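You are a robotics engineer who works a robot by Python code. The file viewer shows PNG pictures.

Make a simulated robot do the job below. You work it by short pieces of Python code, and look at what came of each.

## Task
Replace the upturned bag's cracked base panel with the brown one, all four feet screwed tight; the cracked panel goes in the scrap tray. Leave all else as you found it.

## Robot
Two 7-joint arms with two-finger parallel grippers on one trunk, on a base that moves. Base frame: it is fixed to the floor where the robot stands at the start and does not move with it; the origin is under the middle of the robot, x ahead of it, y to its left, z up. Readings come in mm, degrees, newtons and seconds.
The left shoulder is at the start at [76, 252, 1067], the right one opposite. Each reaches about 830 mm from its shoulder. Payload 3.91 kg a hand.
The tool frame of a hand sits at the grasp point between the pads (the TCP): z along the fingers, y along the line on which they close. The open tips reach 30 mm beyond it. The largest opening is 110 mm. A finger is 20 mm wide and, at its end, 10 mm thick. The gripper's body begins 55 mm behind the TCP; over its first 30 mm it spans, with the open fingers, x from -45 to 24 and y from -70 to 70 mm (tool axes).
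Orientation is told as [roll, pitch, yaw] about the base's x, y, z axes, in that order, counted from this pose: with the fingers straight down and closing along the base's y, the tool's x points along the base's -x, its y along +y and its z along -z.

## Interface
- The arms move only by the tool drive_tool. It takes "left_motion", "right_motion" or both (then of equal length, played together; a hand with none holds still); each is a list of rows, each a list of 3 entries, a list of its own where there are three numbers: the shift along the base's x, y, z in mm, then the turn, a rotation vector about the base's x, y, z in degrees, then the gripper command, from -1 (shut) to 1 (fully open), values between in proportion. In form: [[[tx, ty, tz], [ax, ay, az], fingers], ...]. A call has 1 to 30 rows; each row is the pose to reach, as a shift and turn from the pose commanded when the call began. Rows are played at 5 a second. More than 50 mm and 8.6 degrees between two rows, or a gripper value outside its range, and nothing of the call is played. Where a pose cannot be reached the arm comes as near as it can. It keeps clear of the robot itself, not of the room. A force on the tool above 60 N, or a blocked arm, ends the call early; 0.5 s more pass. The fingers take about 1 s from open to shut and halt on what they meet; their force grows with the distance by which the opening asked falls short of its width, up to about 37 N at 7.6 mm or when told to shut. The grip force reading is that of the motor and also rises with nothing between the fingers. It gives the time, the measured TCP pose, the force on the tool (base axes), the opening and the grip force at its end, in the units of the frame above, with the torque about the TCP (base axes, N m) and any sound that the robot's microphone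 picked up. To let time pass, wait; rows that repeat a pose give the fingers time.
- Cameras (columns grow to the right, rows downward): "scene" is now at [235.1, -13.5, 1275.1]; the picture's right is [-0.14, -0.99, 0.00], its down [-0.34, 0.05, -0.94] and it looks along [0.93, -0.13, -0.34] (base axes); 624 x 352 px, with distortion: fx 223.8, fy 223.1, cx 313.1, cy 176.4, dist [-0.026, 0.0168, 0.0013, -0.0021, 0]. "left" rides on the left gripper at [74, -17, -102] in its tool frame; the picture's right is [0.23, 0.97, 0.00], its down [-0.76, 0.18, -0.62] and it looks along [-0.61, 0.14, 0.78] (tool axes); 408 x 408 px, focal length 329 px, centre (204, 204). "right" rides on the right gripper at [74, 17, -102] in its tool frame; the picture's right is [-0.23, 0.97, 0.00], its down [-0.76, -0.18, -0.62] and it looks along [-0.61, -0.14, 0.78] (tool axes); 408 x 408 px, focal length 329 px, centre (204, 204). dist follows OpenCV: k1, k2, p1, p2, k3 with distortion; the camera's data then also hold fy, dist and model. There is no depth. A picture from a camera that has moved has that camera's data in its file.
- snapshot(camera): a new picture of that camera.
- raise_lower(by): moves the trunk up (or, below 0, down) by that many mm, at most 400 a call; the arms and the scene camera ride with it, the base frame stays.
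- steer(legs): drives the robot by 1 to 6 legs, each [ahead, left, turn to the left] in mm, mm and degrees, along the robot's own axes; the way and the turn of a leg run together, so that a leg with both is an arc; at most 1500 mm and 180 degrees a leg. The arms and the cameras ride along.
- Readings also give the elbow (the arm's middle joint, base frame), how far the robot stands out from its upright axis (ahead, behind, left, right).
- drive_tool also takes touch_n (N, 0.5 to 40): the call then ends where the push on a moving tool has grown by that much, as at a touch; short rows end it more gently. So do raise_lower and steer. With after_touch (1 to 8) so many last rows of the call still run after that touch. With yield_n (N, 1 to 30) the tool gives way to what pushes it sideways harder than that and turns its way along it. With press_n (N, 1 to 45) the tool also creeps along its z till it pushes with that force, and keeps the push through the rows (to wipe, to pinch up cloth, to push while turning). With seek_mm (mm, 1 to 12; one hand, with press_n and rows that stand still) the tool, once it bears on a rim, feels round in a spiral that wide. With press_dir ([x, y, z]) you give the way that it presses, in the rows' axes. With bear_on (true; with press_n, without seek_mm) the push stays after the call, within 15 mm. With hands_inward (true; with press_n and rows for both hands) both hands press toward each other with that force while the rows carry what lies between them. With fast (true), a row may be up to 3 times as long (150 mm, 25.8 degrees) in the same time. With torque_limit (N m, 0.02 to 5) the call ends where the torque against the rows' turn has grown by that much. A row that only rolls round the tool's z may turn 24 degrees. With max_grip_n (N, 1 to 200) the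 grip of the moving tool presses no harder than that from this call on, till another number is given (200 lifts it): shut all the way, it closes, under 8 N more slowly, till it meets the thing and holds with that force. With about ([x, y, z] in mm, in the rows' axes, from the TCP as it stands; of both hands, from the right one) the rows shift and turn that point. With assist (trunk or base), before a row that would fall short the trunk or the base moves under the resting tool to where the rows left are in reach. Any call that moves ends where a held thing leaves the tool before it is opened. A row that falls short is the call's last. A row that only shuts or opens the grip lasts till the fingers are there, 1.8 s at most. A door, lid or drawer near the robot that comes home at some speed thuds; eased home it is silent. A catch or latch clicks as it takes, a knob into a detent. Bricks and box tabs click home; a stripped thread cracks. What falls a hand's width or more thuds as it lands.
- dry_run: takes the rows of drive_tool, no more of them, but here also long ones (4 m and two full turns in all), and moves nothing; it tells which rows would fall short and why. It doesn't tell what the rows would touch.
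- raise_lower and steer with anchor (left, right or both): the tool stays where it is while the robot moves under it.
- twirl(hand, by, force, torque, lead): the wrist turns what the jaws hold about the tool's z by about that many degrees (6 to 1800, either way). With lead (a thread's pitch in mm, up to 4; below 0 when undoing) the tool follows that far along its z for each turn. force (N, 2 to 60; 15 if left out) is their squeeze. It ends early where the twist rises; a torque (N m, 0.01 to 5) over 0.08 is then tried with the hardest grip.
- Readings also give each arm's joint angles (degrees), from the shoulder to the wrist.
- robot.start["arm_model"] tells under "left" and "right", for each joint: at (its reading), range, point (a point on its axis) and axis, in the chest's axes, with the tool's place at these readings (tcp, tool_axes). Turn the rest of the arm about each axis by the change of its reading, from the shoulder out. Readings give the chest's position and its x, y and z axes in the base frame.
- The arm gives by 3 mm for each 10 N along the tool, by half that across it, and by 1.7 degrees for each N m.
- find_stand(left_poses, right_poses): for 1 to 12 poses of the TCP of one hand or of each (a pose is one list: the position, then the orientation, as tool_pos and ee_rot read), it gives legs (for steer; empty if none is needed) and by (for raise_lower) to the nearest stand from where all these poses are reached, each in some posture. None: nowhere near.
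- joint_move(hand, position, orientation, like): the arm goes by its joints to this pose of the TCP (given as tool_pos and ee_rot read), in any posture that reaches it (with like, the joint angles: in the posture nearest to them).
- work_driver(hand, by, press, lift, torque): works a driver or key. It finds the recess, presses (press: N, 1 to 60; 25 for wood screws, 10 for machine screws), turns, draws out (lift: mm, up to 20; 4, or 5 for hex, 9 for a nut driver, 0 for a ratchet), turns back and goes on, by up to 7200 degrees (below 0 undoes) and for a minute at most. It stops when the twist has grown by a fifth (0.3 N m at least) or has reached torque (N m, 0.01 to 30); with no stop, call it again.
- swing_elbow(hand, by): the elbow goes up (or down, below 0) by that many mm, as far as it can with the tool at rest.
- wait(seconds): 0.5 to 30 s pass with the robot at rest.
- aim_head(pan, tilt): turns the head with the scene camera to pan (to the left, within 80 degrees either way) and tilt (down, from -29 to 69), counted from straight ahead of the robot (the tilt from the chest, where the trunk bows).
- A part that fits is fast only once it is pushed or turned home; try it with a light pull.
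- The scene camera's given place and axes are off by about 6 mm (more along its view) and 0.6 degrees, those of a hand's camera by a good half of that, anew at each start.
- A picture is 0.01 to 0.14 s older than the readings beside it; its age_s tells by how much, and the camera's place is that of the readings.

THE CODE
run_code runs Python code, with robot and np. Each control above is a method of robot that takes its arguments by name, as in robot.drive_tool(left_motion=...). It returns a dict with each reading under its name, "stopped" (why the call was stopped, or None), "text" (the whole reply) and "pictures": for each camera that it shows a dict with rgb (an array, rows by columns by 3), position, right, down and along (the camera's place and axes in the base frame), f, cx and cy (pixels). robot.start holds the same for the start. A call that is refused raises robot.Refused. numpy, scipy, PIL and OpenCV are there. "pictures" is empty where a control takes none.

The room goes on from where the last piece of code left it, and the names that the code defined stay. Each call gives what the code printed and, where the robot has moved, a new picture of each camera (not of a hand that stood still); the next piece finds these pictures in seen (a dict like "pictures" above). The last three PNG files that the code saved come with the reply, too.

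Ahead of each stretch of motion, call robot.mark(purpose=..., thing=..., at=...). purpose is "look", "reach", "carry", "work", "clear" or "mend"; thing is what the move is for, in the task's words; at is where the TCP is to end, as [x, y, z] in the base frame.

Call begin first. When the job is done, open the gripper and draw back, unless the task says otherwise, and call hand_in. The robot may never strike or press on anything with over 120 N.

Request:
begin()

```text
The code runs in /workdir/runs/start0.
time_s: 0.0
left_tool_pos: [471.9, 67.2, 1148.3]
left_ee_rot: [0.0, 0.0, 0.1]
left_wrist_force: [-0.2, -0.5, -0.2]
left_torque: [0.01, 0.02, 0.03]
left_grip_width: 109.9
left_grasp_force: 0.0
left_joint angles: [143.9, 17.5, -71.9, 84.9, -69.3, 115.2, -104.6]
left_elbow: [373.4, 325.1, 1199.6]
right_tool_pos: [309.5, -193.8, 1184.2]
right_ee_rot: [-0.2, 0.0, 0.1]
right_wrist_force: [0.3, 0.0, 0.8]
right_torque: [-0.01, -0.02, 0.0]
right_grip_width: 109.9
right_grasp_force: 0.1
right_joint angles: [156.8, 43.9, -68.1, 116.1, -42.7, 115.2, -91.4]
right_elbow: [281.8, -463.4, 1225.0]
trunk travel left (down, up): [-330.0, 184.0]
robot x, y, heading: [-2.8, 3.7, 0.0]
stands out: [516.0, 310.0, 399.0, 536.0]
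chest position: [60.5, -0.2, 1077.6]
chest axes: [[0.8485, 0.0, -0.5293], [0.0, 1.0, 0.0], [0.5293, 0.0, 0.8485]]
head pan, tilt: [-7.9, 19.8]
at 0 s; pictures: scene, right, left
```

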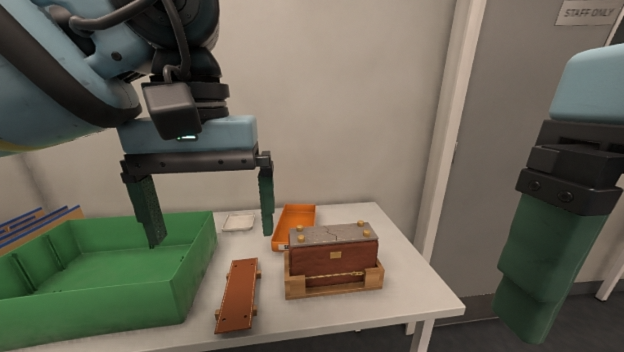

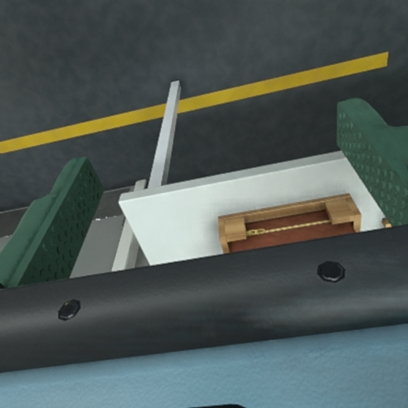

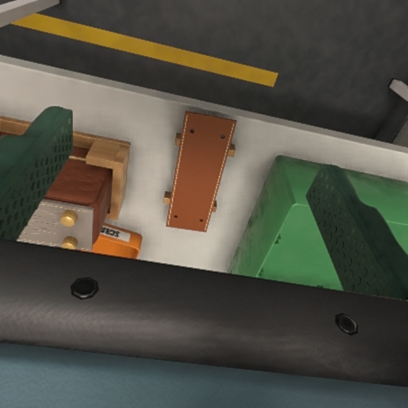

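```python
from PIL import Image
import cv2, json
print(robot.start.keys())
for k,v in robot.start['pictures'].items():
    print(k,{a:(b if a!='rgb' else b.shape) for a,b in v.items()})
def save(p,name,crop=None,s=3):
    im=p['rgb']
    if crop: im=im[crop[1]:crop[3],crop[0]:crop[2]]
    Image.fromarray(im).resize((im.shape[1]*s,im.shape[0]*s),Image.BICUBIC).save(name)
P=robot.start['pictures']
save(P['scene'],'a.png',(180,180,480,352),5)
save(P['left'],'b.png',(0,80,300,300),4)
print(robot.start['arm_model'])
```

```text
dict_keys(['stopped', 'text', 'time_s', 'left_tool_pos', 'left_ee_rot', 'left_wrist_force', 'left_torque', 'left_grip_width', 'left_grasp_force', 'left_joint angles', 'left_elbow', 'right_tool_pos', 'right_ee_rot', 'right_wrist_force', 'right_torque', 'right_grip_width', 'right_grasp_force', 'right_joint angles', 'right_elbow', 'trunk travel left (down, up)', 'robot x, y, heading', 'stands out', 'chest position', 'chest axes', 'head pan, tilt', 'pictures', 'arm_model'])
scene {'position': array([ 235.1,  -13.5, 1275.1]), 'right': array([-0.137 , -0.9906,  0.    ]), 'down': array([-0.3354,  0.0464, -0.9409]), 'along': array([ 0.9321, -0.1289, -0.3386]), 'f': 223.8, 'cx': 313.1, 'cy': 176.4, 'fy': 223.1, 'dist': array([-0.026 ,  0.0168,  0.0013, -0.0021,  0.    ]), 'model': 'radial', 'age_s': 0.035, 'rgb': (352, 624, 3)}
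right {'position': array([ 235.3, -177.6, 1287.1]), 'right': array([ 0.2264,  0.9741, -0.0019]), 'down': array([ 0.7607, -0.1756,  0.6249]), 'along': array([ 0.6083, -0.1429, -0.7807]), 'f': 329.4, 'cx': 204.0, 'cy': 204.0, 'age_s': 0.032, 'rgb': (408, 408, 3)}
left {'position': array([ 396.2,   50.5, 1251.3]), 'right': array([-0.2269,  0.9739,  0.    ]), 'down': array([0.761 , 0.1773, 0.6242]), 'along': array([ 0.6079,  0.1416, -0.7813]), 'f': 329.4, 'cx': 204.0, 'cy': 204.0, 'age_s': 0.026, 'rgb': (408, 408, 3)}
{'left': {'at': [143.89, 17.52, -71.89, 84.88, -69.32, 115.16, -104.56], 'range': [[-66.0, 170.0], [-23.0, 147.0], [-147.0, 147.0], [2.0, 144.0], [-164.0, 164.0], [-115.0, 115.0], [-172.0, 172.0]], 'point': [[20.0, 182.0, 0.0], [20.0, 252.0, 0.0], [76.1, 282.0, 76.9], [204.5, 325.0, 268.8], [218.4, 250.3, 338.1], [211.7, 67.3, 438.6], [240.8, 67.3, 392.0]], 'axis': [[0.0, -1.0, 0.0], [-0.8079, 0.0, 0.5893], [-0.562, -0.301, -0.7705], [0.823, -0.2964, -0.4845], [0.032, 0.8759, -0.4814], [0.8212, 0.2515, 0.5122], [-0.5292, 0.0002, 0.8485]], 'slides': [False, False, False, False, False, False, False], 'tcp': [312.3, 67.3, 277.4], 'tool_axes': [[-0.8485, -0.0002, -0.5292], [0.0, 1.0, -0.0003], [0.5292, -0.0002, -0.8485]]}, 'right': {'at': [156.8, 43.9, -68.08, 116.09, -42.66, 115.16, -91.41], 'range': [[-66.0, 170.0], [-23.0, 147.0], [-147.0, 147.0], [2.0, 144.0], [-164.0, 164.0], [-115.0, 115.0], [-172.0, 172.0]], 'point': [[20.0, -182.0, 0.0], [20.0, -252.0, 0.0], [48.3, -321.2, 66.1], [111.8, -462.7, 242.6], [98.1, -383.6, 306.7], [55.1, -194.5, 384.4], [84.3, -194.5, 337.7]], 'axis': [[0.0, -1.0, 0.0], [0.9191, 0.0, -0.394], [0.2839, -0.6934, 0.6623], [-0.9547, -0.269, 0.1276], [-0.2054, 0.9053, 0.3719], [-0.8481, 0.025, -0.5293], [0.5294, -0.0011, -0.8483]], 'slides':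 [False, False, False, False, False, False, False], 'tcp': [155.7, -194.7, 223.2], 'tool_axes': [[-0.8483, 0.0004, -0.5294], [0.0009, 1.0, -0.0007], [0.5294, -0.0011, -0.8483]]}}
at 0 s; pictures: a.png, b.png
```

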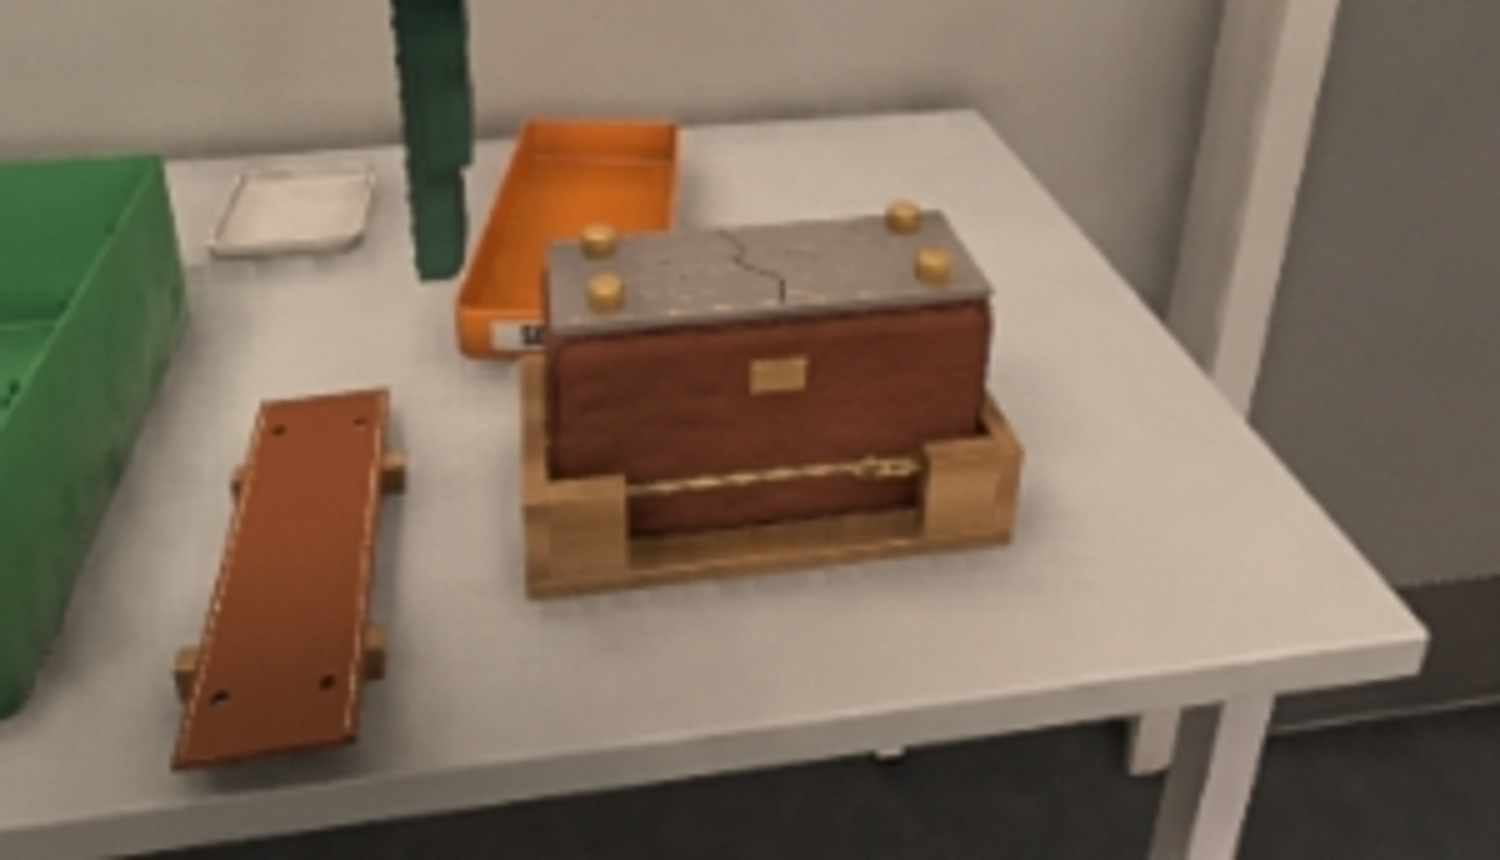

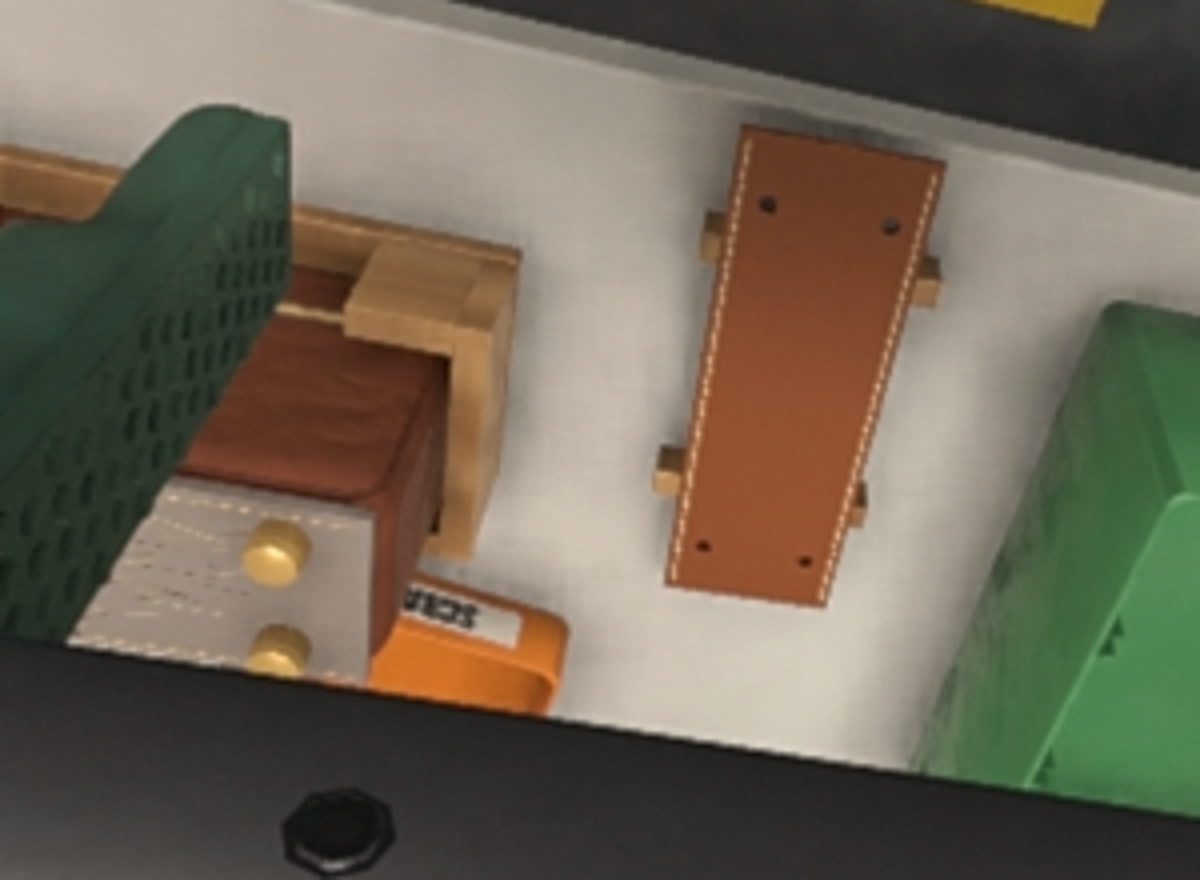

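```python
np.set_printoptions(precision=1,suppress=True)
def ray(p,u,v):
    if 'dist' in p:
        K=np.array([[p['f'],0,p['cx']],[0,p['fy'],p['cy']],[0,0,1]])
        x,y=cv2.undistortPoints(np.array([[[u,v]]],float),K,np.array(p['dist']))[0,0]
    else: x=(u-p['cx'])/p['f']; y=(v-p['cy'])/p['f']
    d=np.array(p['along'])+x*np.array(p['right'])+y*np.array(p['down'])
    return np.array(p['position'],float),d/np.linalg.norm(d)
def proj(p,X):
    d=np.array(X,float)-p['position']; c=np.array([d@p['right'],d@p['down'],d@p['along']])
    if 'dist' in p:
        K=np.array([[p['f'],0,p['cx']],[0,p['fy'],p['cy']],[0,0,1]])
        return cv2.projectPoints(c.reshape(1,1,3),np.zeros(3),np.zeros(3),K,np.array(p['dist']))[0][0,0]
    return np.array([p['cx']+p['f']*c[0]/c[2],p['cy']+p['f']*c[1]/c[2]])
def tri(*rays):
    A=np.zeros((3,3));b=np.zeros(3)
    for o,d in rays:
        M=np.eye(3)-np.outer(d,d);A+=M;b+=M@o
    X=np.linalg.solve(A,b)
    return X,[round(float(np.linalg.norm(np.cross(X-o,d))),1) for o,d in rays]
def onz(p,u,v,z):
    o,d=ray(p,u,v); return o+d*(z-o[2])/d[2]
S=lambda x,y:ray(P['scene'],180+x/5,180+y/5)
L=lambda x,y:ray(P['left'],x/4,80+y/4)
for n,s,l in [('h nl',(221,696),(891,226)),('h nr',(327,682),(767,204)),('h fl',(279,430),(805,562)),('h fr',(360,422),(703,546)),
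 ('c nl',(172,768),(946,162)),('c nr',(355,741),(742,126)),('c fl',(260,402),(826,606)),('c fr',(389,389),(666,584)),
 ('foot nl',(605,286),(273,563)),('foot fl',(598,234),(277,665)),('grey nl',(553,330),(373,514)),('cradle nl bottom',(528,598),(521,250)),('tray nl top',(459,303),(560,682))]:
    print(n,tri(S(*s),L(*l)))
```

```text
h nl (array([600.1, 125.8, 828.6]), [0.6, 0.6])
h nr (array([602.3,  82. , 826.8]), [1.2, 1.2])
h fl (array([762. , 131.2, 827.6]), [0.4, 0.4])
h fr (array([763.9,  87.2, 826.5]), [0.5, 0.5])
c nl (array([574.3, 139.1, 824.2]), [1.0, 1.0])
c nr (array([579.5,  68.3, 819.2]), [1.1, 1.1])
c fl (array([780.5, 144.6, 832.8]), [0.2, 0.2])
c fr (array([791.4,  74.7, 824.6]), [0.5, 0.5])
foot nl (array([683.1, -46.7, 960.7]), [0.0, 0.0])
foot fl (array([726.8, -46.7, 961.3]), [0.4, 0.4])
grey nl (array([666.7, -21. , 950.5]), [0.1, 0.1])
cradle nl bottom (array([653.5,  -3.7, 803.7]), [0.4, 0.4])
tray nl top (array([848.6,  35.8, 839.6]), [1.6, 1.6])
at 0 s; pictures: none, as the robot has not moved
```

```python
Sz=lambda x,y,z:onz(P['scene'],180+x/5,180+y/5,z)
for n,a in [('foot nl',(605,286,961)),('foot fl',(598,234,961)),('foot nr',(934,259,961)),('foot fr',(903,210,961)),
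('grey nl',(553,330,950)),('grey fl',(548,243,950)),('grey nr',(990,290,950)),('grey fr',(940,211,950)),
('tray nl',(459,303,840)),('tray fl',(526,122,840)),('tray fr',(679,124,840)),('tray nl bot',(463,357,803)),
('dish nl',(212,247,815)),('dish nr',(357,240,815)),('dish fl',(243,172,815)),('dish fr',(375,168,815)),
('table nr',(1428,632,803)),('table fr',(975,110,803)),('table n',(0,830,803)),('bin fr top',(162,155,900)),('bin nr bot',(10,715,803))]:
    print(n,Sz(*a))
save(P['scene'],'a.png',(0,180,240,352),5)
save(P['right'],'b.png',(100,130,400,280),4)
save(P['scene'],'c.png',(210,200,270,240),16)
```

```text
foot nl [682.6 -46.6 961. ]
foot fl [727.8 -47.  961. ]
foot nr [ 682.3 -208.7  961. ]
foot fr [ 728.3 -208.8  961. ]
grey nl [667.5 -21.2 950. ]
grey fl [740.1 -21.7 950. ]
grey nr [ 668.6 -233.1  950. ]
grey fr [ 741.7 -235.4  950. ]
tray nl [849.5  34.5 840. ]
tray fl [1099.4  -13.2  840. ]
tray fr [1077.8 -141.6  840. ]
tray nl bot [843.2  34.  803. ]
dish nl [977.8 219.  815. ]
dish nr [973.  114.7 815. ]
dish fl [1089.6  220.2  815. ]
dish fr [1081.7  112.8  815. ]
table nr [ 573.8 -429.5  803. ]
table fr [1139.1 -434.7  803. ]
table n [573.8 208.5 803. ]
bin fr top [964.  237.9 900. ]
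bin nr bot [624.4 224.5 803. ]
at 0 s; pictures: a.png, b.png, c.png
```

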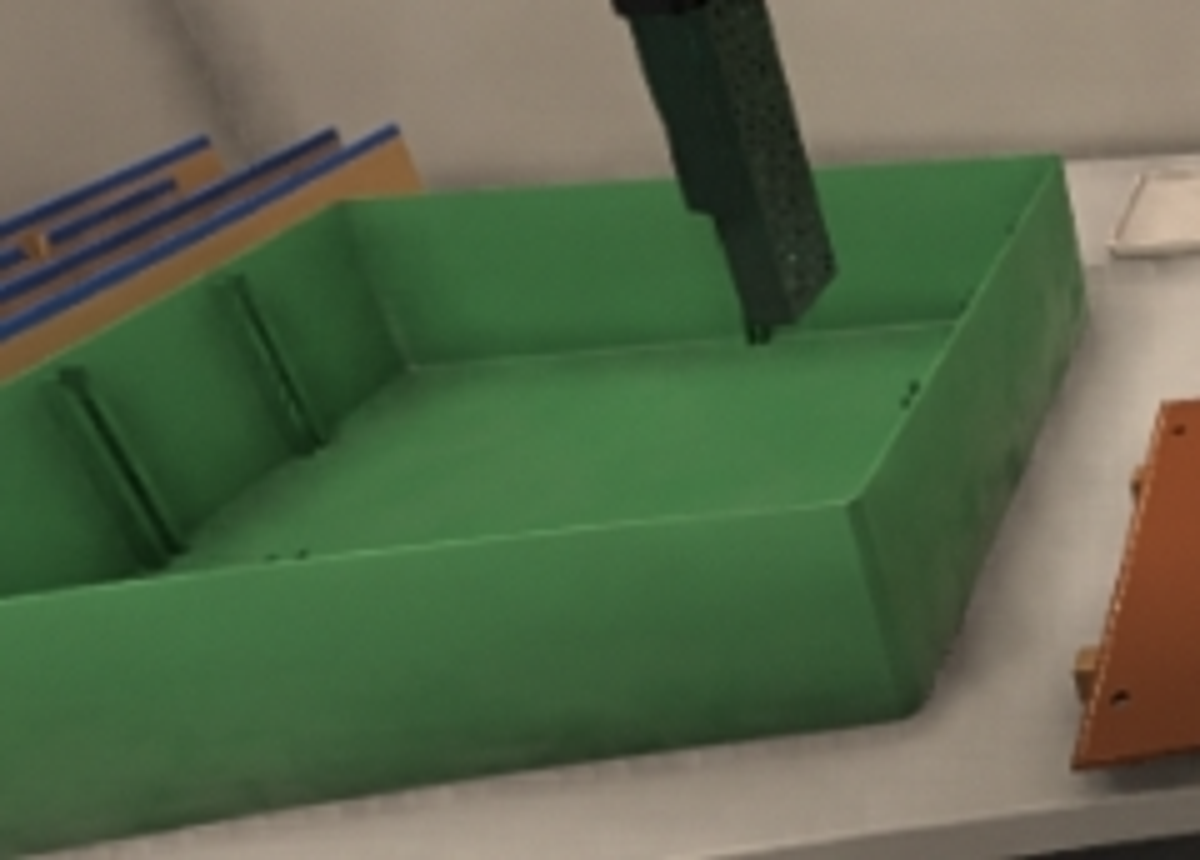

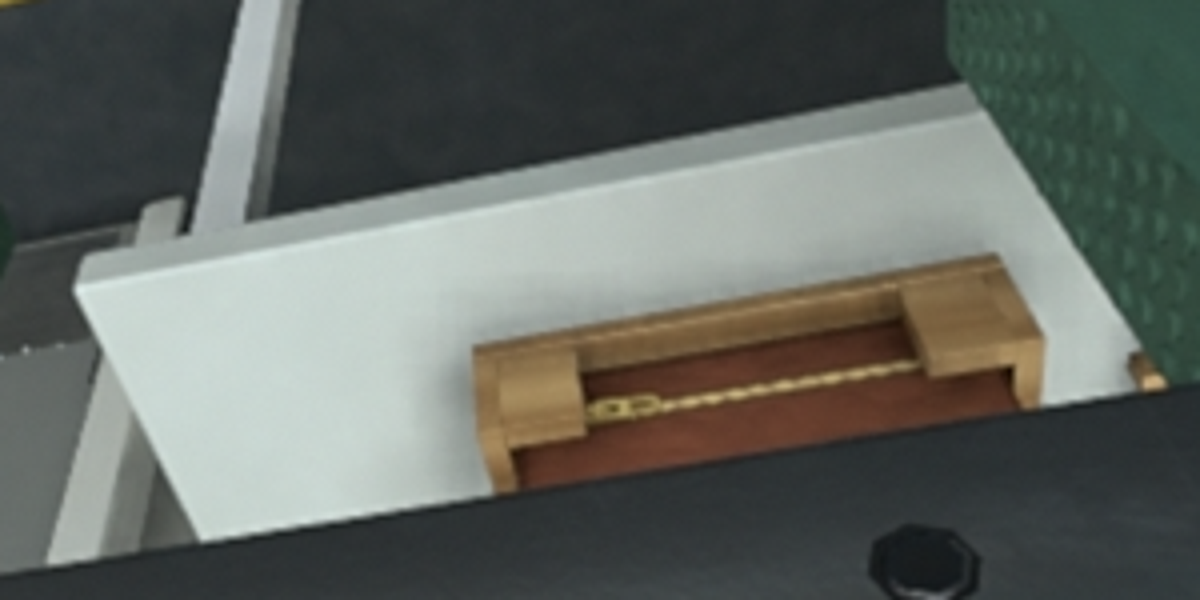

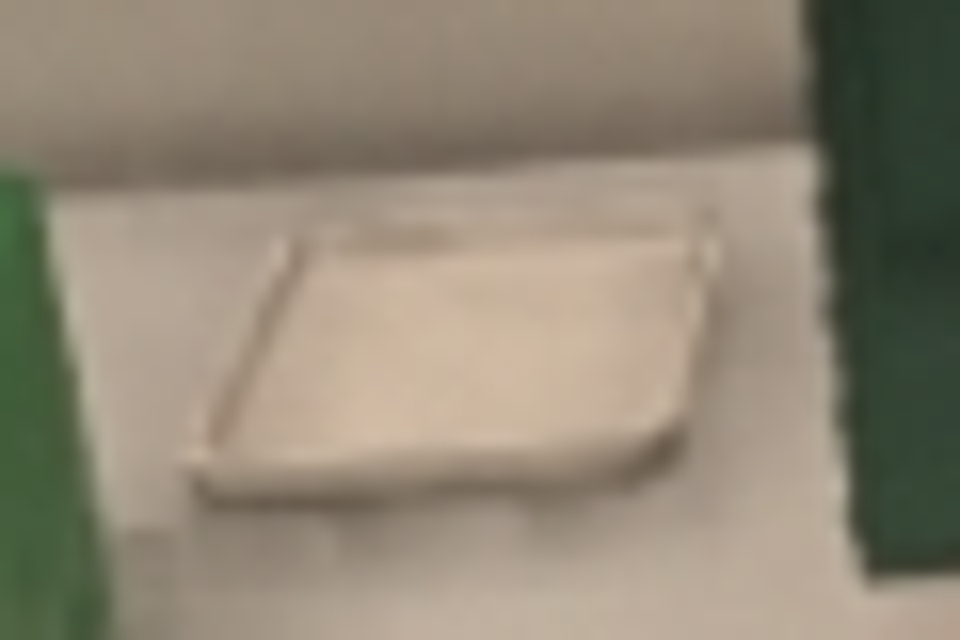

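```python
RP=[[683,-47,982,0,0,0],[728,-47,982,0,0,0],[683,-209,982,0,0,0],[728,-209,982,0,0,0],[728,-47,1050,0,0,0],[640,-340,835,0,0,0],[760,-340,835,0,0,0]]
LP=[[705,-128,975,0,0,-90],[705,-128,1040,0,0,-90],[950,-50,840,0,0,-11],[682,107,850,0,0,2]]
for a,b in [(None,RP),(LP,None),(LP,RP),(LP[:2]+LP[3:],RP),(LP+[[1030,165,835,0,0,0]],None)]:
    kw={}
    if a: kw['left_poses']=a
    if b: kw['right_poses']=b
    try: print(robot.find_stand(**kw)['text'])
    except Exception as e: print(e)
```

```text
legs: [[225.0, 0.0, 0.0]]
by: 0.0
legs: [[300.0, -225.0, 0.0], [0.0, 0.0, -15.0]]
by: 0.0
legs: [[375.0, -150.0, 0.0]]
by: 100.0
legs: [[300.0, 0.0, 0.0]]
by: 0.0
legs: [[450.0, 75.0, 0.0], [0.0, 0.0, -15.0]]
by: 100.0
at 0 s; pictures: scene
```

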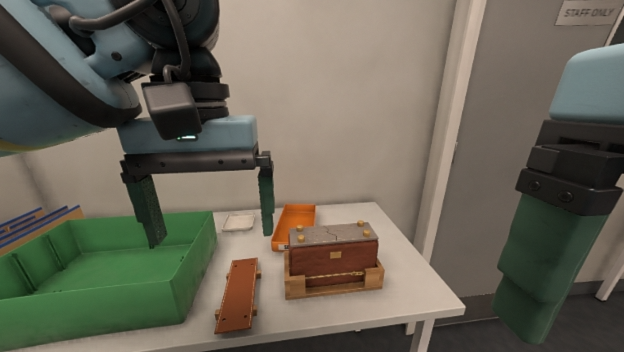

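```python
from scipy.spatial.transform import Rotation as Rot
from scipy.optimize import least_squares
R0=np.diag([-1.,1,-1])
def Rof(e): return Rot.from_euler('xyz',e,degrees=True).as_matrix()@R0
st=robot.start
def dry(hand,poses,shift=(0,0,0),s=None):
    s=s or st
    p0=np.array(s[hand+'_tool_pos']);Rr=Rof(s[hand+'_ee_rot'])
    rows=[[list(map(float,np.array(p[:3])-shift-p0)),list(map(float,Rot.from_matrix(Rof(p[3:])@Rr.T).as_rotvec(degrees=True))),1] for p in poses]
    return robot.dry_run(**{hand+'_motion':rows})
for sh in [(280,-100,0),(250,-80,0)]:
    print(sh)
    print(dry('right',RP,sh)['text'])
    print(dry('left',[[682,107,1000,0,0,2],[682,107,850,0,0,2],[900,-40,950,0,0,-11],[930,-45,840,0,0,-11],[960,-50,840,0,0,-11]],sh)['text'])
    print(dry('left',LP,sh)['text'])
```

```text
(280, -100, 0)
right hand would fall short: row 2, 3, 5, 6 (row 2: the arm would meet the other arm; short by 30.0 mm and 0.0 degrees; another posture of the arm reaches the last pose; with assist the robot looks for a place from which the rows are in reach)
every row is in reach
left hand would fall short: row 1, 2, 3 (row 1: joint 6, 7 at its end (1 is at the shoulder); short by 11.0 mm and 5.0 degrees; another posture of the arm reaches the last pose; with assist the robot looks for a place from which the rows are in reach)
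(250, -80, 0)
right hand would fall short: row 1, 2, 3, 5, 6 (row 1: the arm would meet the other arm; short by 59.0 mm and 0.0 degrees; another posture of the arm reaches the last pose; with assist the robot looks for a place from which the rows are in reach)
left hand would fall short: row 5 (row 5: the arm is stretched; short by 27.0 mm and 0.0 degrees; no clear posture reaches the last pose from here; it does with the base 100.0 mm ahead and 0.0 to the left; it does with the tool turned by [-6.0, -29.0, 0.0] degrees about the base axes; with assist the robot looks for a place from which the rows are in reach)
left hand would fall short: row 1, 2, 3 (row 1: joint 7 at its end (1 is at the shoulder); short by 25.0 mm and 11.0 degrees; another posture of the arm reaches the last pose; with assist the robot looks for a place from which the rows are in reach)
at 0 s; pictures: scene
```

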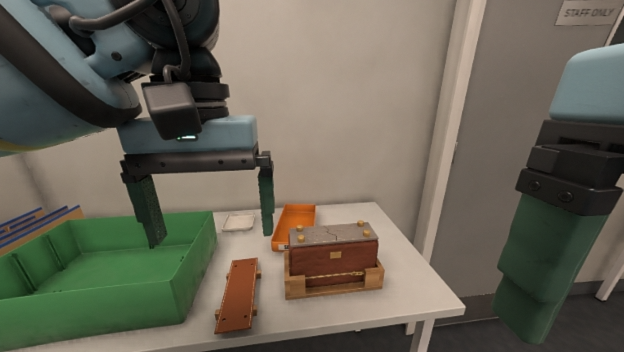

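```python
AM=st['arm_model']
def fk(hand,q,cp,ca,full=False):
    m=AM[hand];R=np.eye(3);t=np.zeros(3);pts=[]
    for i in range(7):
        a=np.array(m['axis'][i]);a=a/np.linalg.norm(a);p=np.array(m['point'][i])
        pts.append(R@p+t)
        Ri=Rot.from_rotvec(a*np.radians(q[i]-m['at'][i])).as_matrix()
        t=R@(p-Ri@p)+t;R=R@Ri
    C=np.array(ca).T
    pos=C@(R@np.array(m['tcp'])+t)+cp; Rt=C@R@np.array(m['tool_axes']).T
    if full: return pos,Rt,[C@p+cp for p in pts]
    return pos,Rt
cp0=np.array(st['chest position']);ca0=st['chest axes']
print(fk('left',st['left_joint angles'],cp0,ca0,True))
def ik(hand,pose,cp,ca,q0=None):
    m=AM[hand];lo,hi=np.array(m['range']).T;mid=(lo+hi)/2;hw=(hi-lo)/2
    q0=np.clip(m['at'] if q0 is None else q0,lo+1,hi-1)
    Rt=Rof(pose[3:])
    def f(q):
        p,R=fk(hand,q,cp,ca)
        return np.r_[p-pose[:3],5*Rot.from_matrix(R@Rt.T).as_rotvec(degrees=True),1.0*((q-mid)/hw)**5]
    r=least_squares(f,q0,bounds=(lo,hi))
    return r.x,round(np.linalg.norm(r.fun[:6]),1),fk(hand,r.x,cp,ca,True)[2][3]
for sh in [(280,-100,0)]:
    for p in RP+[[683,-47,982,0,0,-90],[728,-209,982,0,0,-90]]: print('R',p,*ik('right',np.array(p,float),cp0+sh,ca0))
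    for p in LP+[[705,-128,975,0,0,90],[705,-128,1040,0,0,90],[650,250,1050,0,0,0]]: print('L',p,*ik('left',np.array(p,float),cp0+sh,ca0))
```

```text
(array([ 472.1,   67.1, 1147.6]), array([[-1.,  0., -0.],
       [ 0.,  1.,  0.],
       [ 0.,  0., -1.]]), [array([  77.5,  181.8, 1067. ]), array([  77.5,  251.8, 1067. ]), array([ 165.8,  281.8, 1102.6]), array([ 376.3,  324.7, 1197.5]), array([ 424.7,  249.9, 1248.9]), array([ 472.1,   66.9, 1337.7]), array([ 472.1,   66.9, 1282.7])])
R [683, -47, 982, 0, 0, 0] [140.9   5.7 -91.1  99.8 -71.3  87.6 -86.5] 0.0 [ 673.7 -355.5 1175. ]
R [728, -47, 982, 0, 0, 0] [140.7   4.9 -93.3  91.1 -71.4  88.1 -94.7] 0.0 [ 674.5 -351.  1172.6]
R [683, -209, 982, 0, 0, 0] [141.3  34.  -91.6 120.4 -71.5  89.9 -93.9] 0.0 [ 633.9 -513.6 1163. ]
R [728, -209, 982, 0, 0, 0] [ 141.1   32.2  -94.   111.4  -72.6   90.  -101.4] 0.0 [ 639.1 -504.4 1162.8]
R [728, -47, 1050, 0, 0, 0] [147.    4.2 -90.   85.7 -65.2  93.5 -97.7] 0.0 [ 660.2 -346.4 1208.5]
R [640, -340, 835, 0, 0, 0] [ 121.2   61.5  -98.6  138.1  -97.1   84.1 -103. ] 0.0 [ 542.2 -630.6 1060.2]
R [760, -340, 835, 0, 0, 0] [ 122.8   51.3  -98.5  112.8  -92.5   82.5 -118.4] 0.0 [ 588.7 -593.4 1066.1]
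R [683, -47, 982, 0, 0, -90] [140.9   5.7 -91.1  99.8 -71.2  87.6   3.5] 0.0 [ 673.7 -355.6 1175.1]
R [728, -209, 982, 0, 0, -90] [141.2  32.3 -94.1 111.4 -72.6  90.  -11.5] 0.0 [ 639.  -504.5 1163.2]
L [705, -128, 975, 0, 0, -90] [ 118.1    6.2  -68.9  102.7  -90.   111.2 -172. ] 16.5 [ 691.3  159.7 1055.1]
L [705, -128, 1040, 0, 0, -90] [ 124.6    4.5  -64.3   98.3  -83.7  115.  -172. ] 16.8 [ 690.4  150.9 1095.3]
L [950, -50, 840, 0, 0, -11] [ 120.1   -1.5  -95.4   36.2  -86.8   85.3 -153.3] 0.0 [ 689.1  113.4 1053.4]
L [682, 107, 850, 0, 0, 2] [ 125.2   52.4  -99.1  129.4  -92.6   83.7 -101.1] 0.0 [ 583.7  397.5 1075.2]
L [705, -128, 975, 0, 0, 90] [140.2   9.8 -92.7 100.2 -72.2  87.3  -0.4] 0.0 [ 674.1  179.1 1170.1]
L [705, -128, 1040, 0, 0, 90] [146.1   9.4 -88.9  95.5 -65.7  92.5  -3.1] 0.0 [ 661.2  176.4 1204.1]
L [650, 250, 1050, 0, 0, 0] [ 149.    74.5  -86.   124.1  -66.1  110.2 -125.8] 0.0 [ 461.5  464.4 1122.5]
at 0 s; pictures: none, as the robot has not moved
```

```python
print('leg',onz(P['right'],172,82,0),onz(P['right'],180,82,0), 'line',onz(P['right'],387,60,0),onz(P['left'],278,80,0))
robot.mark(purpose='look',thing='bag and table',at=[705,-128,950])
r=robot.aim_head(pan=-5,tilt=48)
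print(r['text'])
```

```text
leg [ 622.7 -397.     0. ] [ 629.6 -366.9    0. ] line [725.2 402.    0. ] [729.2 412.1   0. ]
time_s: 1.0
left_tool_pos: [471.9, 67.1, 1148.2]
left_ee_rot: [0.0, 0.0, 0.1]
left_wrist_force: [-0.2, 0.3, -0.5]
left_torque: [0.02, -0.01, 0.02]
left_grip_width: 109.9
left_grasp_force: 0.1
left_joint angles: [143.9, 17.5, -71.9, 84.9, -69.3, 115.2, -104.6]
left_elbow: [373.4, 325.1, 1199.6]
right_tool_pos: [309.5, -193.7, 1184.2]
right_ee_rot: [-0.2, 0.0, 0.1]
right_wrist_force: [-0.6, -0.2, -0.2]
right_torque: [0.04, 0.02, -0.01]
right_grip_width: 109.9
right_grasp_force: 0.1
right_joint angles: [156.8, 43.9, -68.1, 116.1, -42.7, 115.2, -91.4]
right_elbow: [281.8, -463.4, 1225.0]
trunk travel left (down, up): [-330.0, 184.0]
robot x, y, heading: [-2.8, 3.7, 0.0]
stands out: [516.0, 310.0, 399.0, 536.0]
chest position: [60.5, -0.2, 1077.6]
chest axes: [[0.8485, 0.0, -0.5293], [0.0, 1.0, 0.0], [0.5293, 0.0, 0.8485]]
head pan, tilt: [-7.9, 19.8]
cut short: leg 1
at 1 s; pictures: scene
```

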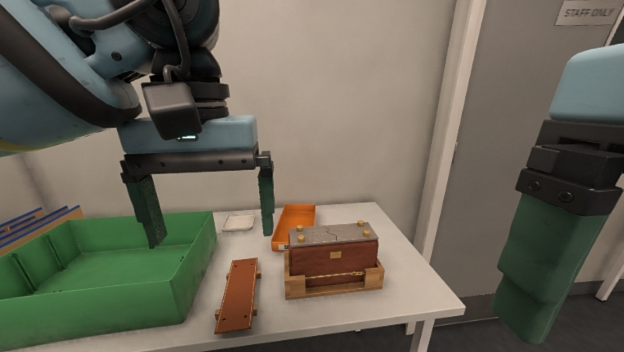

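```python
print({k:v for k,v in r.items() if k not in('pictures','text') and not k.startswith(('left','right'))})
print({a:b for a,b in seen['scene'].items() if a!='rgb'})
```

```text
{'stopped': None, 'time_s': 1.0, 'trunk travel left (down, up)': [-330.0, 184.0], 'robot x, y, heading': [-2.8, 3.7, 0.0], 'stands out': [516.0, 310.0, 399.0, 536.0], 'chest position': [60.5, -0.2, 1077.6], 'chest axes': [[0.8485, 0.0, -0.5293], [0.0, 1.0, 0.0], [0.5293, 0.0, 0.8485]], 'head pan, tilt': [-7.9, 19.8], 'cut short': 'leg 1'}
{'position': array([ 235.1,  -13.5, 1275.1]), 'right': array([-0.1, -1. ,  0. ]), 'down': array([-0.3,  0. , -0.9]), 'along': array([ 0.9, -0.1, -0.3]), 'f': 223.8, 'cx': 313.1, 'cy': 176.4, 'fy': 223.1, 'dist': array([-0.,  0.,  0., -0.,  0.]), 'model': 'radial', 'age_s': 0.039}
at 1 s; pictures: none, as the robot has not moved
```

```python
robot.mark(purpose='reach',thing="bag's feet",at=[595,-274,1184])
r=robot.steer(legs=[[285,-80,0]])
print(r['text'])
```

```text
time_s: 3.4
left_tool_pos: [751.1, -11.7, 1147.9]
left_ee_rot: [0.0, 0.1, 0.3]
left_wrist_force: [-0.7, -0.5, 0.1]
left_torque: [-0.03, 0.01, -0.03]
left_grip_width: 109.9
left_grasp_force: 0.1
left_joint angles: [143.9, 17.5, -71.9, 84.9, -69.3, 115.2, -104.6]
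left_elbow: [654.3, 245.1, 1197.3]
right_tool_pos: [590.5, -273.9, 1184.9]
right_ee_rot: [-0.1, -0.1, 0.1]
right_wrist_force: [-0.5, 0.2, 0.2]
right_torque: [0.0, 0.03, 0.0]
right_grip_width: 109.9
right_grasp_force: 0.0
right_joint angles: [156.8, 43.9, -68.1, 116.1, -42.7, 115.2, -91.4]
right_elbow: [564.1, -542.1, 1222.7]
trunk travel left (down, up): [-330.0, 184.0]
robot x, y, heading: [280.3, -80.7, 0.1]
stands out: [517.0, 310.0, 398.0, 536.0]
chest position: [338.5, -81.2, 1077.1]
chest axes: [[0.8483, 0.0029, -0.5296], [-0.0032, 1.0, 0.0002], [0.5296, 0.0015, 0.8483]]
head pan, tilt: [-7.9, 19.8]
at 3 s; pictures: scene, right, left
```

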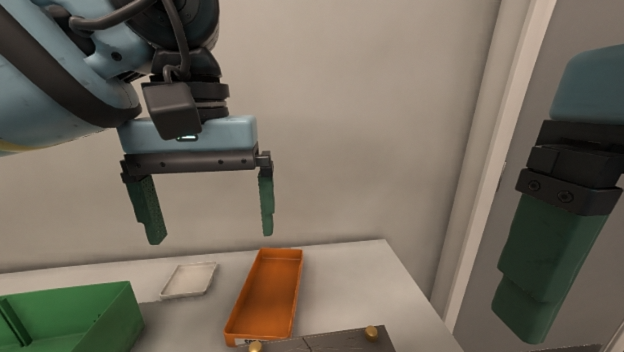

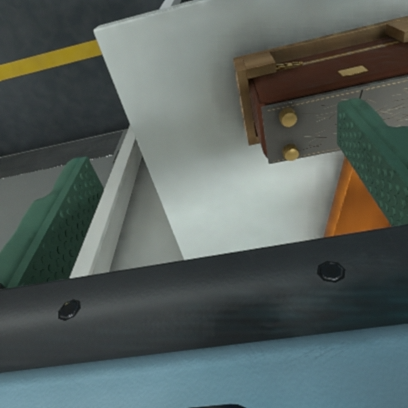

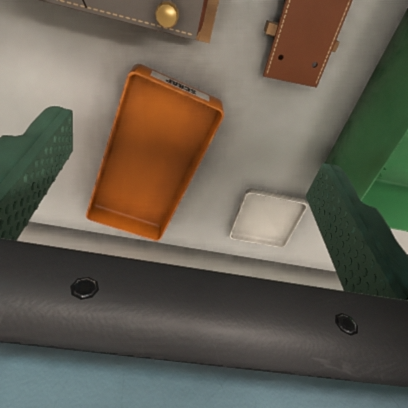

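```python
P1=dict(seen); s1=r
save(P1['left'],'a.png',(60,0,360,260),4)
save(P1['right'],'b.png',(220,40,380,200),7)
save(P1['scene'],'c.png',(140,230,420,352),5)
```

```text
at 3 s; pictures: a.png, b.png, c.png
```

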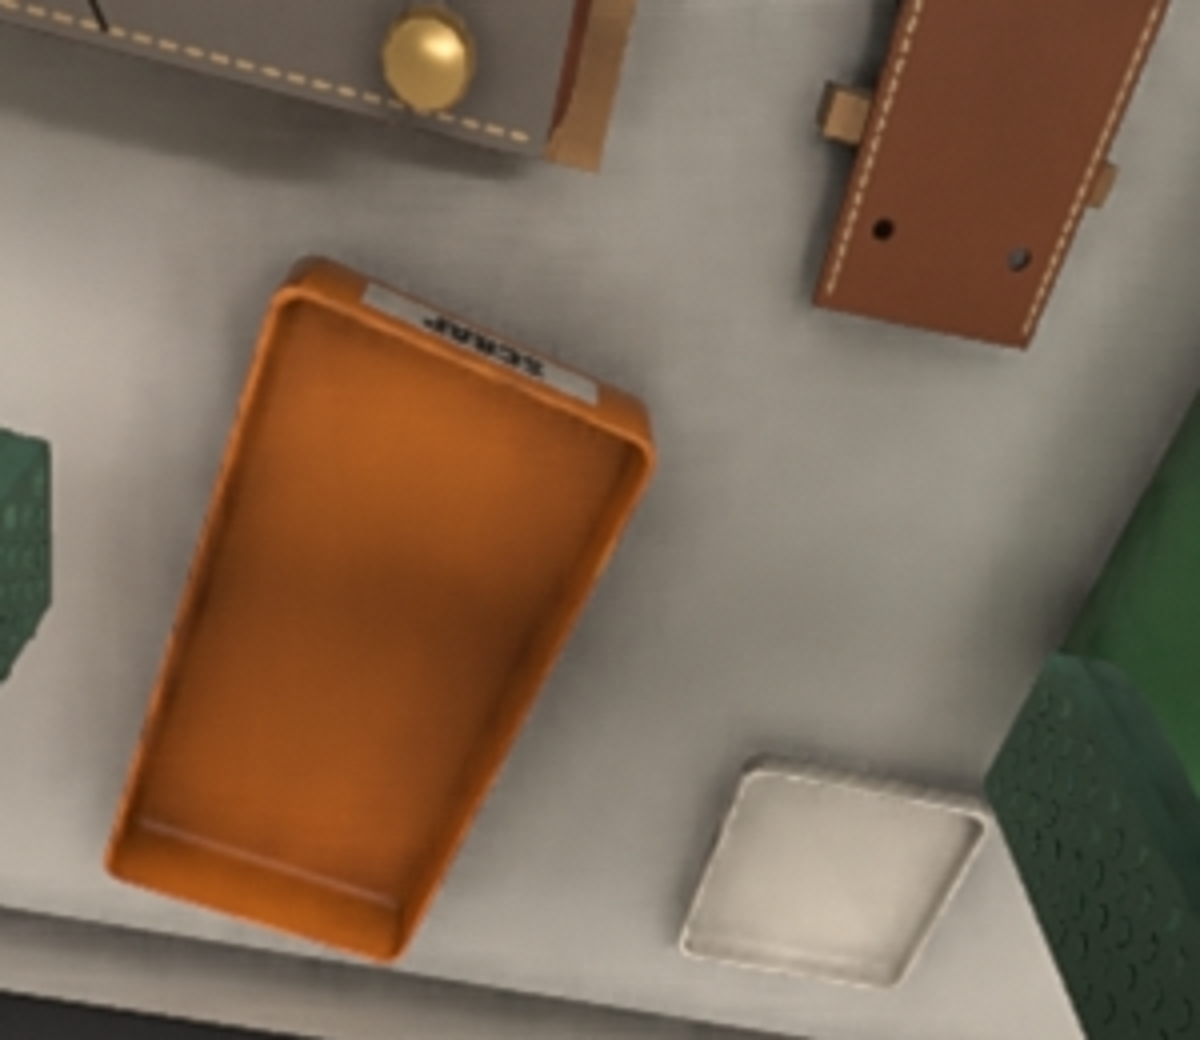

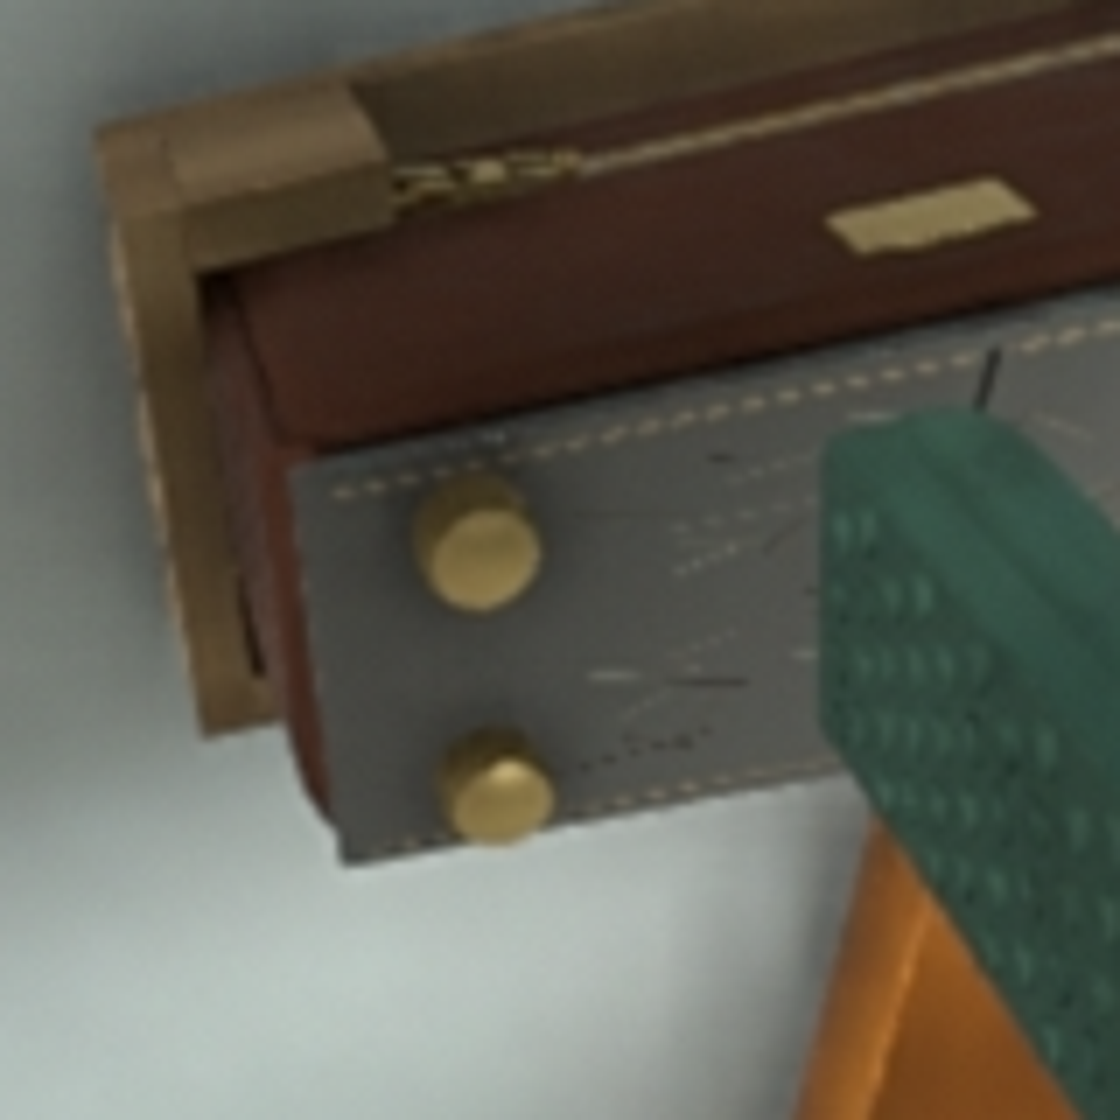

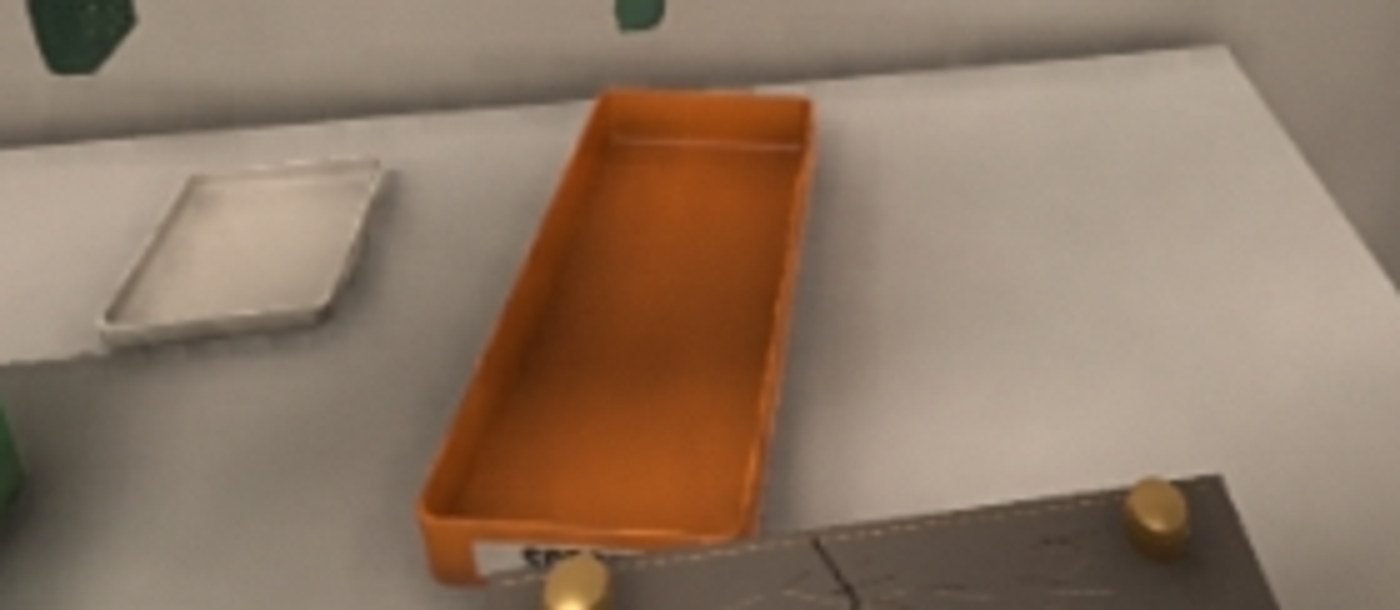

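```python
L1=lambda x,y:ray(P1['left'],60+x/4,y/4)
R1=lambda x,y:ray(P1['right'],220+x/7,40+y/7)
S1=lambda x,y:ray(P1['scene'],140+x/5,230+y/5)
print('foot fl',tri(L1(427,66),L(277,665),S(598,234)))
print('foot fr',tri(R1(502,800),S1(1155,503),S(903,210)))
print('foot nr',tri(R1(483,558),S(934,259)))
print('grey fr',tri(R1(342,866),S1(1222,475),S(940,211)))
print('grey nr',tri(R1(288,466),S(990,290)))
print('grey fl',tri(L1(545,158),S(548,243)))
print('tray nl',tri(L1(660,445),S1(416,520),S(457,305)))
print('tray nr',tri(L1(277,280),S1(750,542)))
print('tray fl',tri(L1(400,968),S1(600,90),S(526,122)))
print('tray fr',tri(L1(102,875),S1(817,95),S(679,124)))
print('h fl',tri(L1(1019,259),L(805,562),S(279,430)))
print('h fr',tri(L1(883,229),L(703,546),S(360,422)))
print('c fl',tri(L1(1029,349),L(826,606),S(260,402)))
print('c fr',tri(L1(814,303),L(666,584),S(389,389)))
print('table nr',tri(ray(P1['right'],94,29),S(1428,632),ray(P['right'],100+75/4,130+287/4)))
print('table fr',tri(S1(1225,45),S(975,110)))
```

```text
foot fl (array([726.5, -46.7, 961.5]), [0.2, 0.4, 0.3])
foot fr (array([ 719.5, -204.6,  966. ]), [1.9, 2.1, 1.0])
foot nr (array([ 675.3, -205.6,  966. ]), [0.1, 0.1])
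grey fr (array([ 731.7, -230.3,  956.2]), [1.2, 1.5, 0.7])
grey nr (array([ 660.4, -230.2,  955.2]), [1.2, 1.2])
grey fl (array([739.3, -21.3, 950.5]), [0.4, 0.4])
tray nl (array([832.1,  35.3, 850.4]), [1.0, 1.5, 0.9])
tray nr (array([815.7, -89.4, 834.8]), [0.1, 0.1])
tray fl (array([1086.5,  -11. ,  846.9]), [1.7, 0.5, 2.2])
tray fr (array([1063.6, -137.7,  846.9]), [2.8, 1.0, 1.8])
h fl (array([758.9, 130.1, 830.4]), [0.9, 0.7, 0.6])
h fr (array([760.5,  86.5, 829.6]), [0.6, 0.7, 0.7])
c fl (array([783.3, 145.1, 830. ]), [0.7, 0.1, 0.7])
c fr (array([786.1,  73.8, 829.4]), [0.7, 1.1, 0.4])
table nr (array([ 567.8, -419.1,  810.9]), [1.6, 2.7, 2.4])
table fr (array([1129.3, -429.2,  807.9]), [0.9, 0.9])
at 3 s; pictures: none, as the robot has not moved
```

```python
from scipy.interpolate import PchipInterpolator
cur=s1
G={'left':1.0,'right':1.0}
gw=lambda w:float(np.clip(w/55.-1,-1,1))
def plan(hand,wps,g=None,vmax=38,wmax=7.5):
    p0=np.array(cur[hand+'_tool_pos']);Rr=Rof(cur[hand+'_ee_rot'])
    K=[np.zeros(6)]+[np.r_[np.array(w[:3])-p0,Rot.from_matrix(Rof(w[3:6])@Rr.T).as_rotvec(degrees=True)] for w in wps]
    K=np.array(K);d=np.maximum(np.maximum(np.linalg.norm(np.diff(K[:,:3],axis=0),axis=1)/vmax,np.linalg.norm(np.diff(K[:,3:],axis=0),axis=1)/wmax),1e-3)
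    s=np.r_[0,np.cumsum(d)]
    return PchipInterpolator(s/s[-1],K),s[-1]
def ease(n):
    v=np.minimum(1,np.minimum(np.arange(n)+1,n-np.arange(n))/2.5);return np.cumsum(v)/v.sum(),v.sum()
def rows(left=None,right=None,gl=None,gr=None,nmin=1,**kw):
    pl={h:plan(h,w,**kw) for h,w in(('left',left),('right',right)) if w is not None}
    T=max(t for _,t in pl.values());n=nmin
    while ease(n)[1]<T:n+=1
    u=ease(n)[0];out={}
    for h,(f,_) in pl.items():
        g={'left':gl,'right':gr}[h]; g=G[h] if g is None else g
        out[h+'_motion']=[[f(x)[:3].tolist(),f(x)[3:].tolist(),float(g)] for x in u]
    return out
def show(r,hands=('left','right')):
    for h in hands: print(h,r[h+'_tool_pos'],r[h+'_ee_rot'],'F',r[h+'_wrist_force'],'T',r[h+'_torque'],'w',r[h+'_grip_width'],'gf',r[h+'_grasp_force'],'q',r[h+'_joint angles'])
    print({k:v for k,v in r.items() if k not in('pictures','text','trunk travel left (down, up)','stands out','chest axes','chest position','head pan, tilt','robot x, y, heading') and not k.startswith(('left_','right_'))})
def go(left=None,right=None,gl=None,gr=None,opts={},**kw):
    global cur
    m=rows(left,right,gl,gr,**kw)
    r=robot.drive_tool(**m,**opts);cur=r
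    for k,v in m.items():G[k[:-7]]=v[-1][2]
    show(r,[k[:-7] for k in m]);return r
a=dict(left=[[690,190,1090,0,0,0]],right=[[668,-207,1050,0,0,0]],gr=gw(36))
t=robot.dry_run(**rows(**a))['text'];print(t)
if 'every row' in t:
    robot.mark(purpose='reach',thing='near right foot',at=[668,-207,1050])
    s2=go(**a)
```

```text
every row is in reach
left [689.5, 189.0, 1091.1] [0.0, 0.1, 0.3] F [0.0, 1.2, 0.6] T [0.05, 0.02, 0.03] w 109.9 gf 0.0 q [147.9, 56.3, -81.4, 114.4, -63.1, 110.4, -115.9]
right [666.4, -206.6, 1048.6] [0.0, -0.1, 0.0] F [0.1, 0.2, 0.3] T [-0.01, 0.0, -0.04] w 35.7 gf 0.1 q [141.3, 36.3, -78.9, 119.2, -65.0, 101.3, -92.9]
{'stopped': None, 'time_s': 5.6, "left joints allow a turn about the tool's z of": [50.0, -290.0], "right joints allow a turn about the tool's z of": [270.0, -80.0]}
at 6 s; pictures: scene, right, left
```

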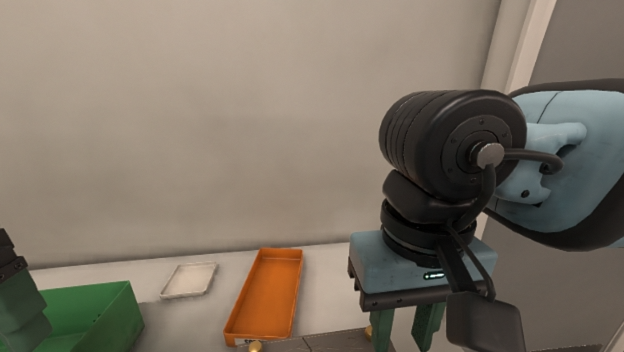

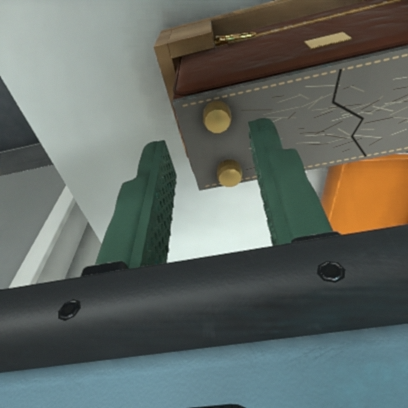

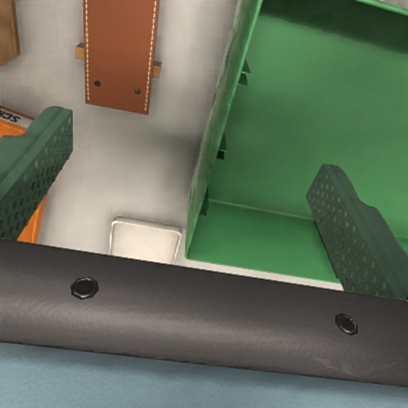

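```python
P2=dict(seen)
robot.mark(purpose='look',thing="bag's feet",at=cur['right_tool_pos'])
r=robot.aim_head(pan=-5,tilt=52);print(r['head pan, tilt'],r.get('cut short'))
def T2B(s,hand,v): return np.array(s[hand+'_tool_pos'])+Rof(s[hand+'_ee_rot'])@np.array(v,float)
def overlay(p,name,crop,sc,pts=(),lines=()):
    im=p['rgb'][crop[1]:crop[3],crop[0]:crop[2]]
    im=np.array(Image.fromarray(im).resize((im.shape[1]*sc,im.shape[0]*sc),Image.BICUBIC))
    f=lambda X:tuple(int(round(c)) for c in (proj(p,X)-crop[:2])*sc)
    for X in pts: cv2.circle(im,f(X),3,(255,0,0),-1)
    for l in lines:
        for A,B in zip(l[:-1],l[1:]): cv2.line(im,f(A),f(B),(255,0,255),1)
    Image.fromarray(im).save(name)
def fing(s,hand):
    w=s[hand+'_grip_width']/2
    return [[T2B(s,hand,v) for v in [(10,k*w,0),(10,k*w,30),(-10,k*w,30),(-10,k*w,0)]] for k in(1,-1)]+[[T2B(s,hand,v) for v in [(10,k*w,30),(10,k*(w+10),30),(10,k*(w+10),0)]] for k in(1,-1)]
overlay(P2['right'],'a.png',(120,70,310,230),7,lines=fing(s2,'right'))
overlay(P1['right'],'b.png',(0,70,408,300),3,lines=fing(s1,'right'))
```

```text
[-4.9, 52.1] None
at 7 s; pictures: scene, a.png, b.png
```

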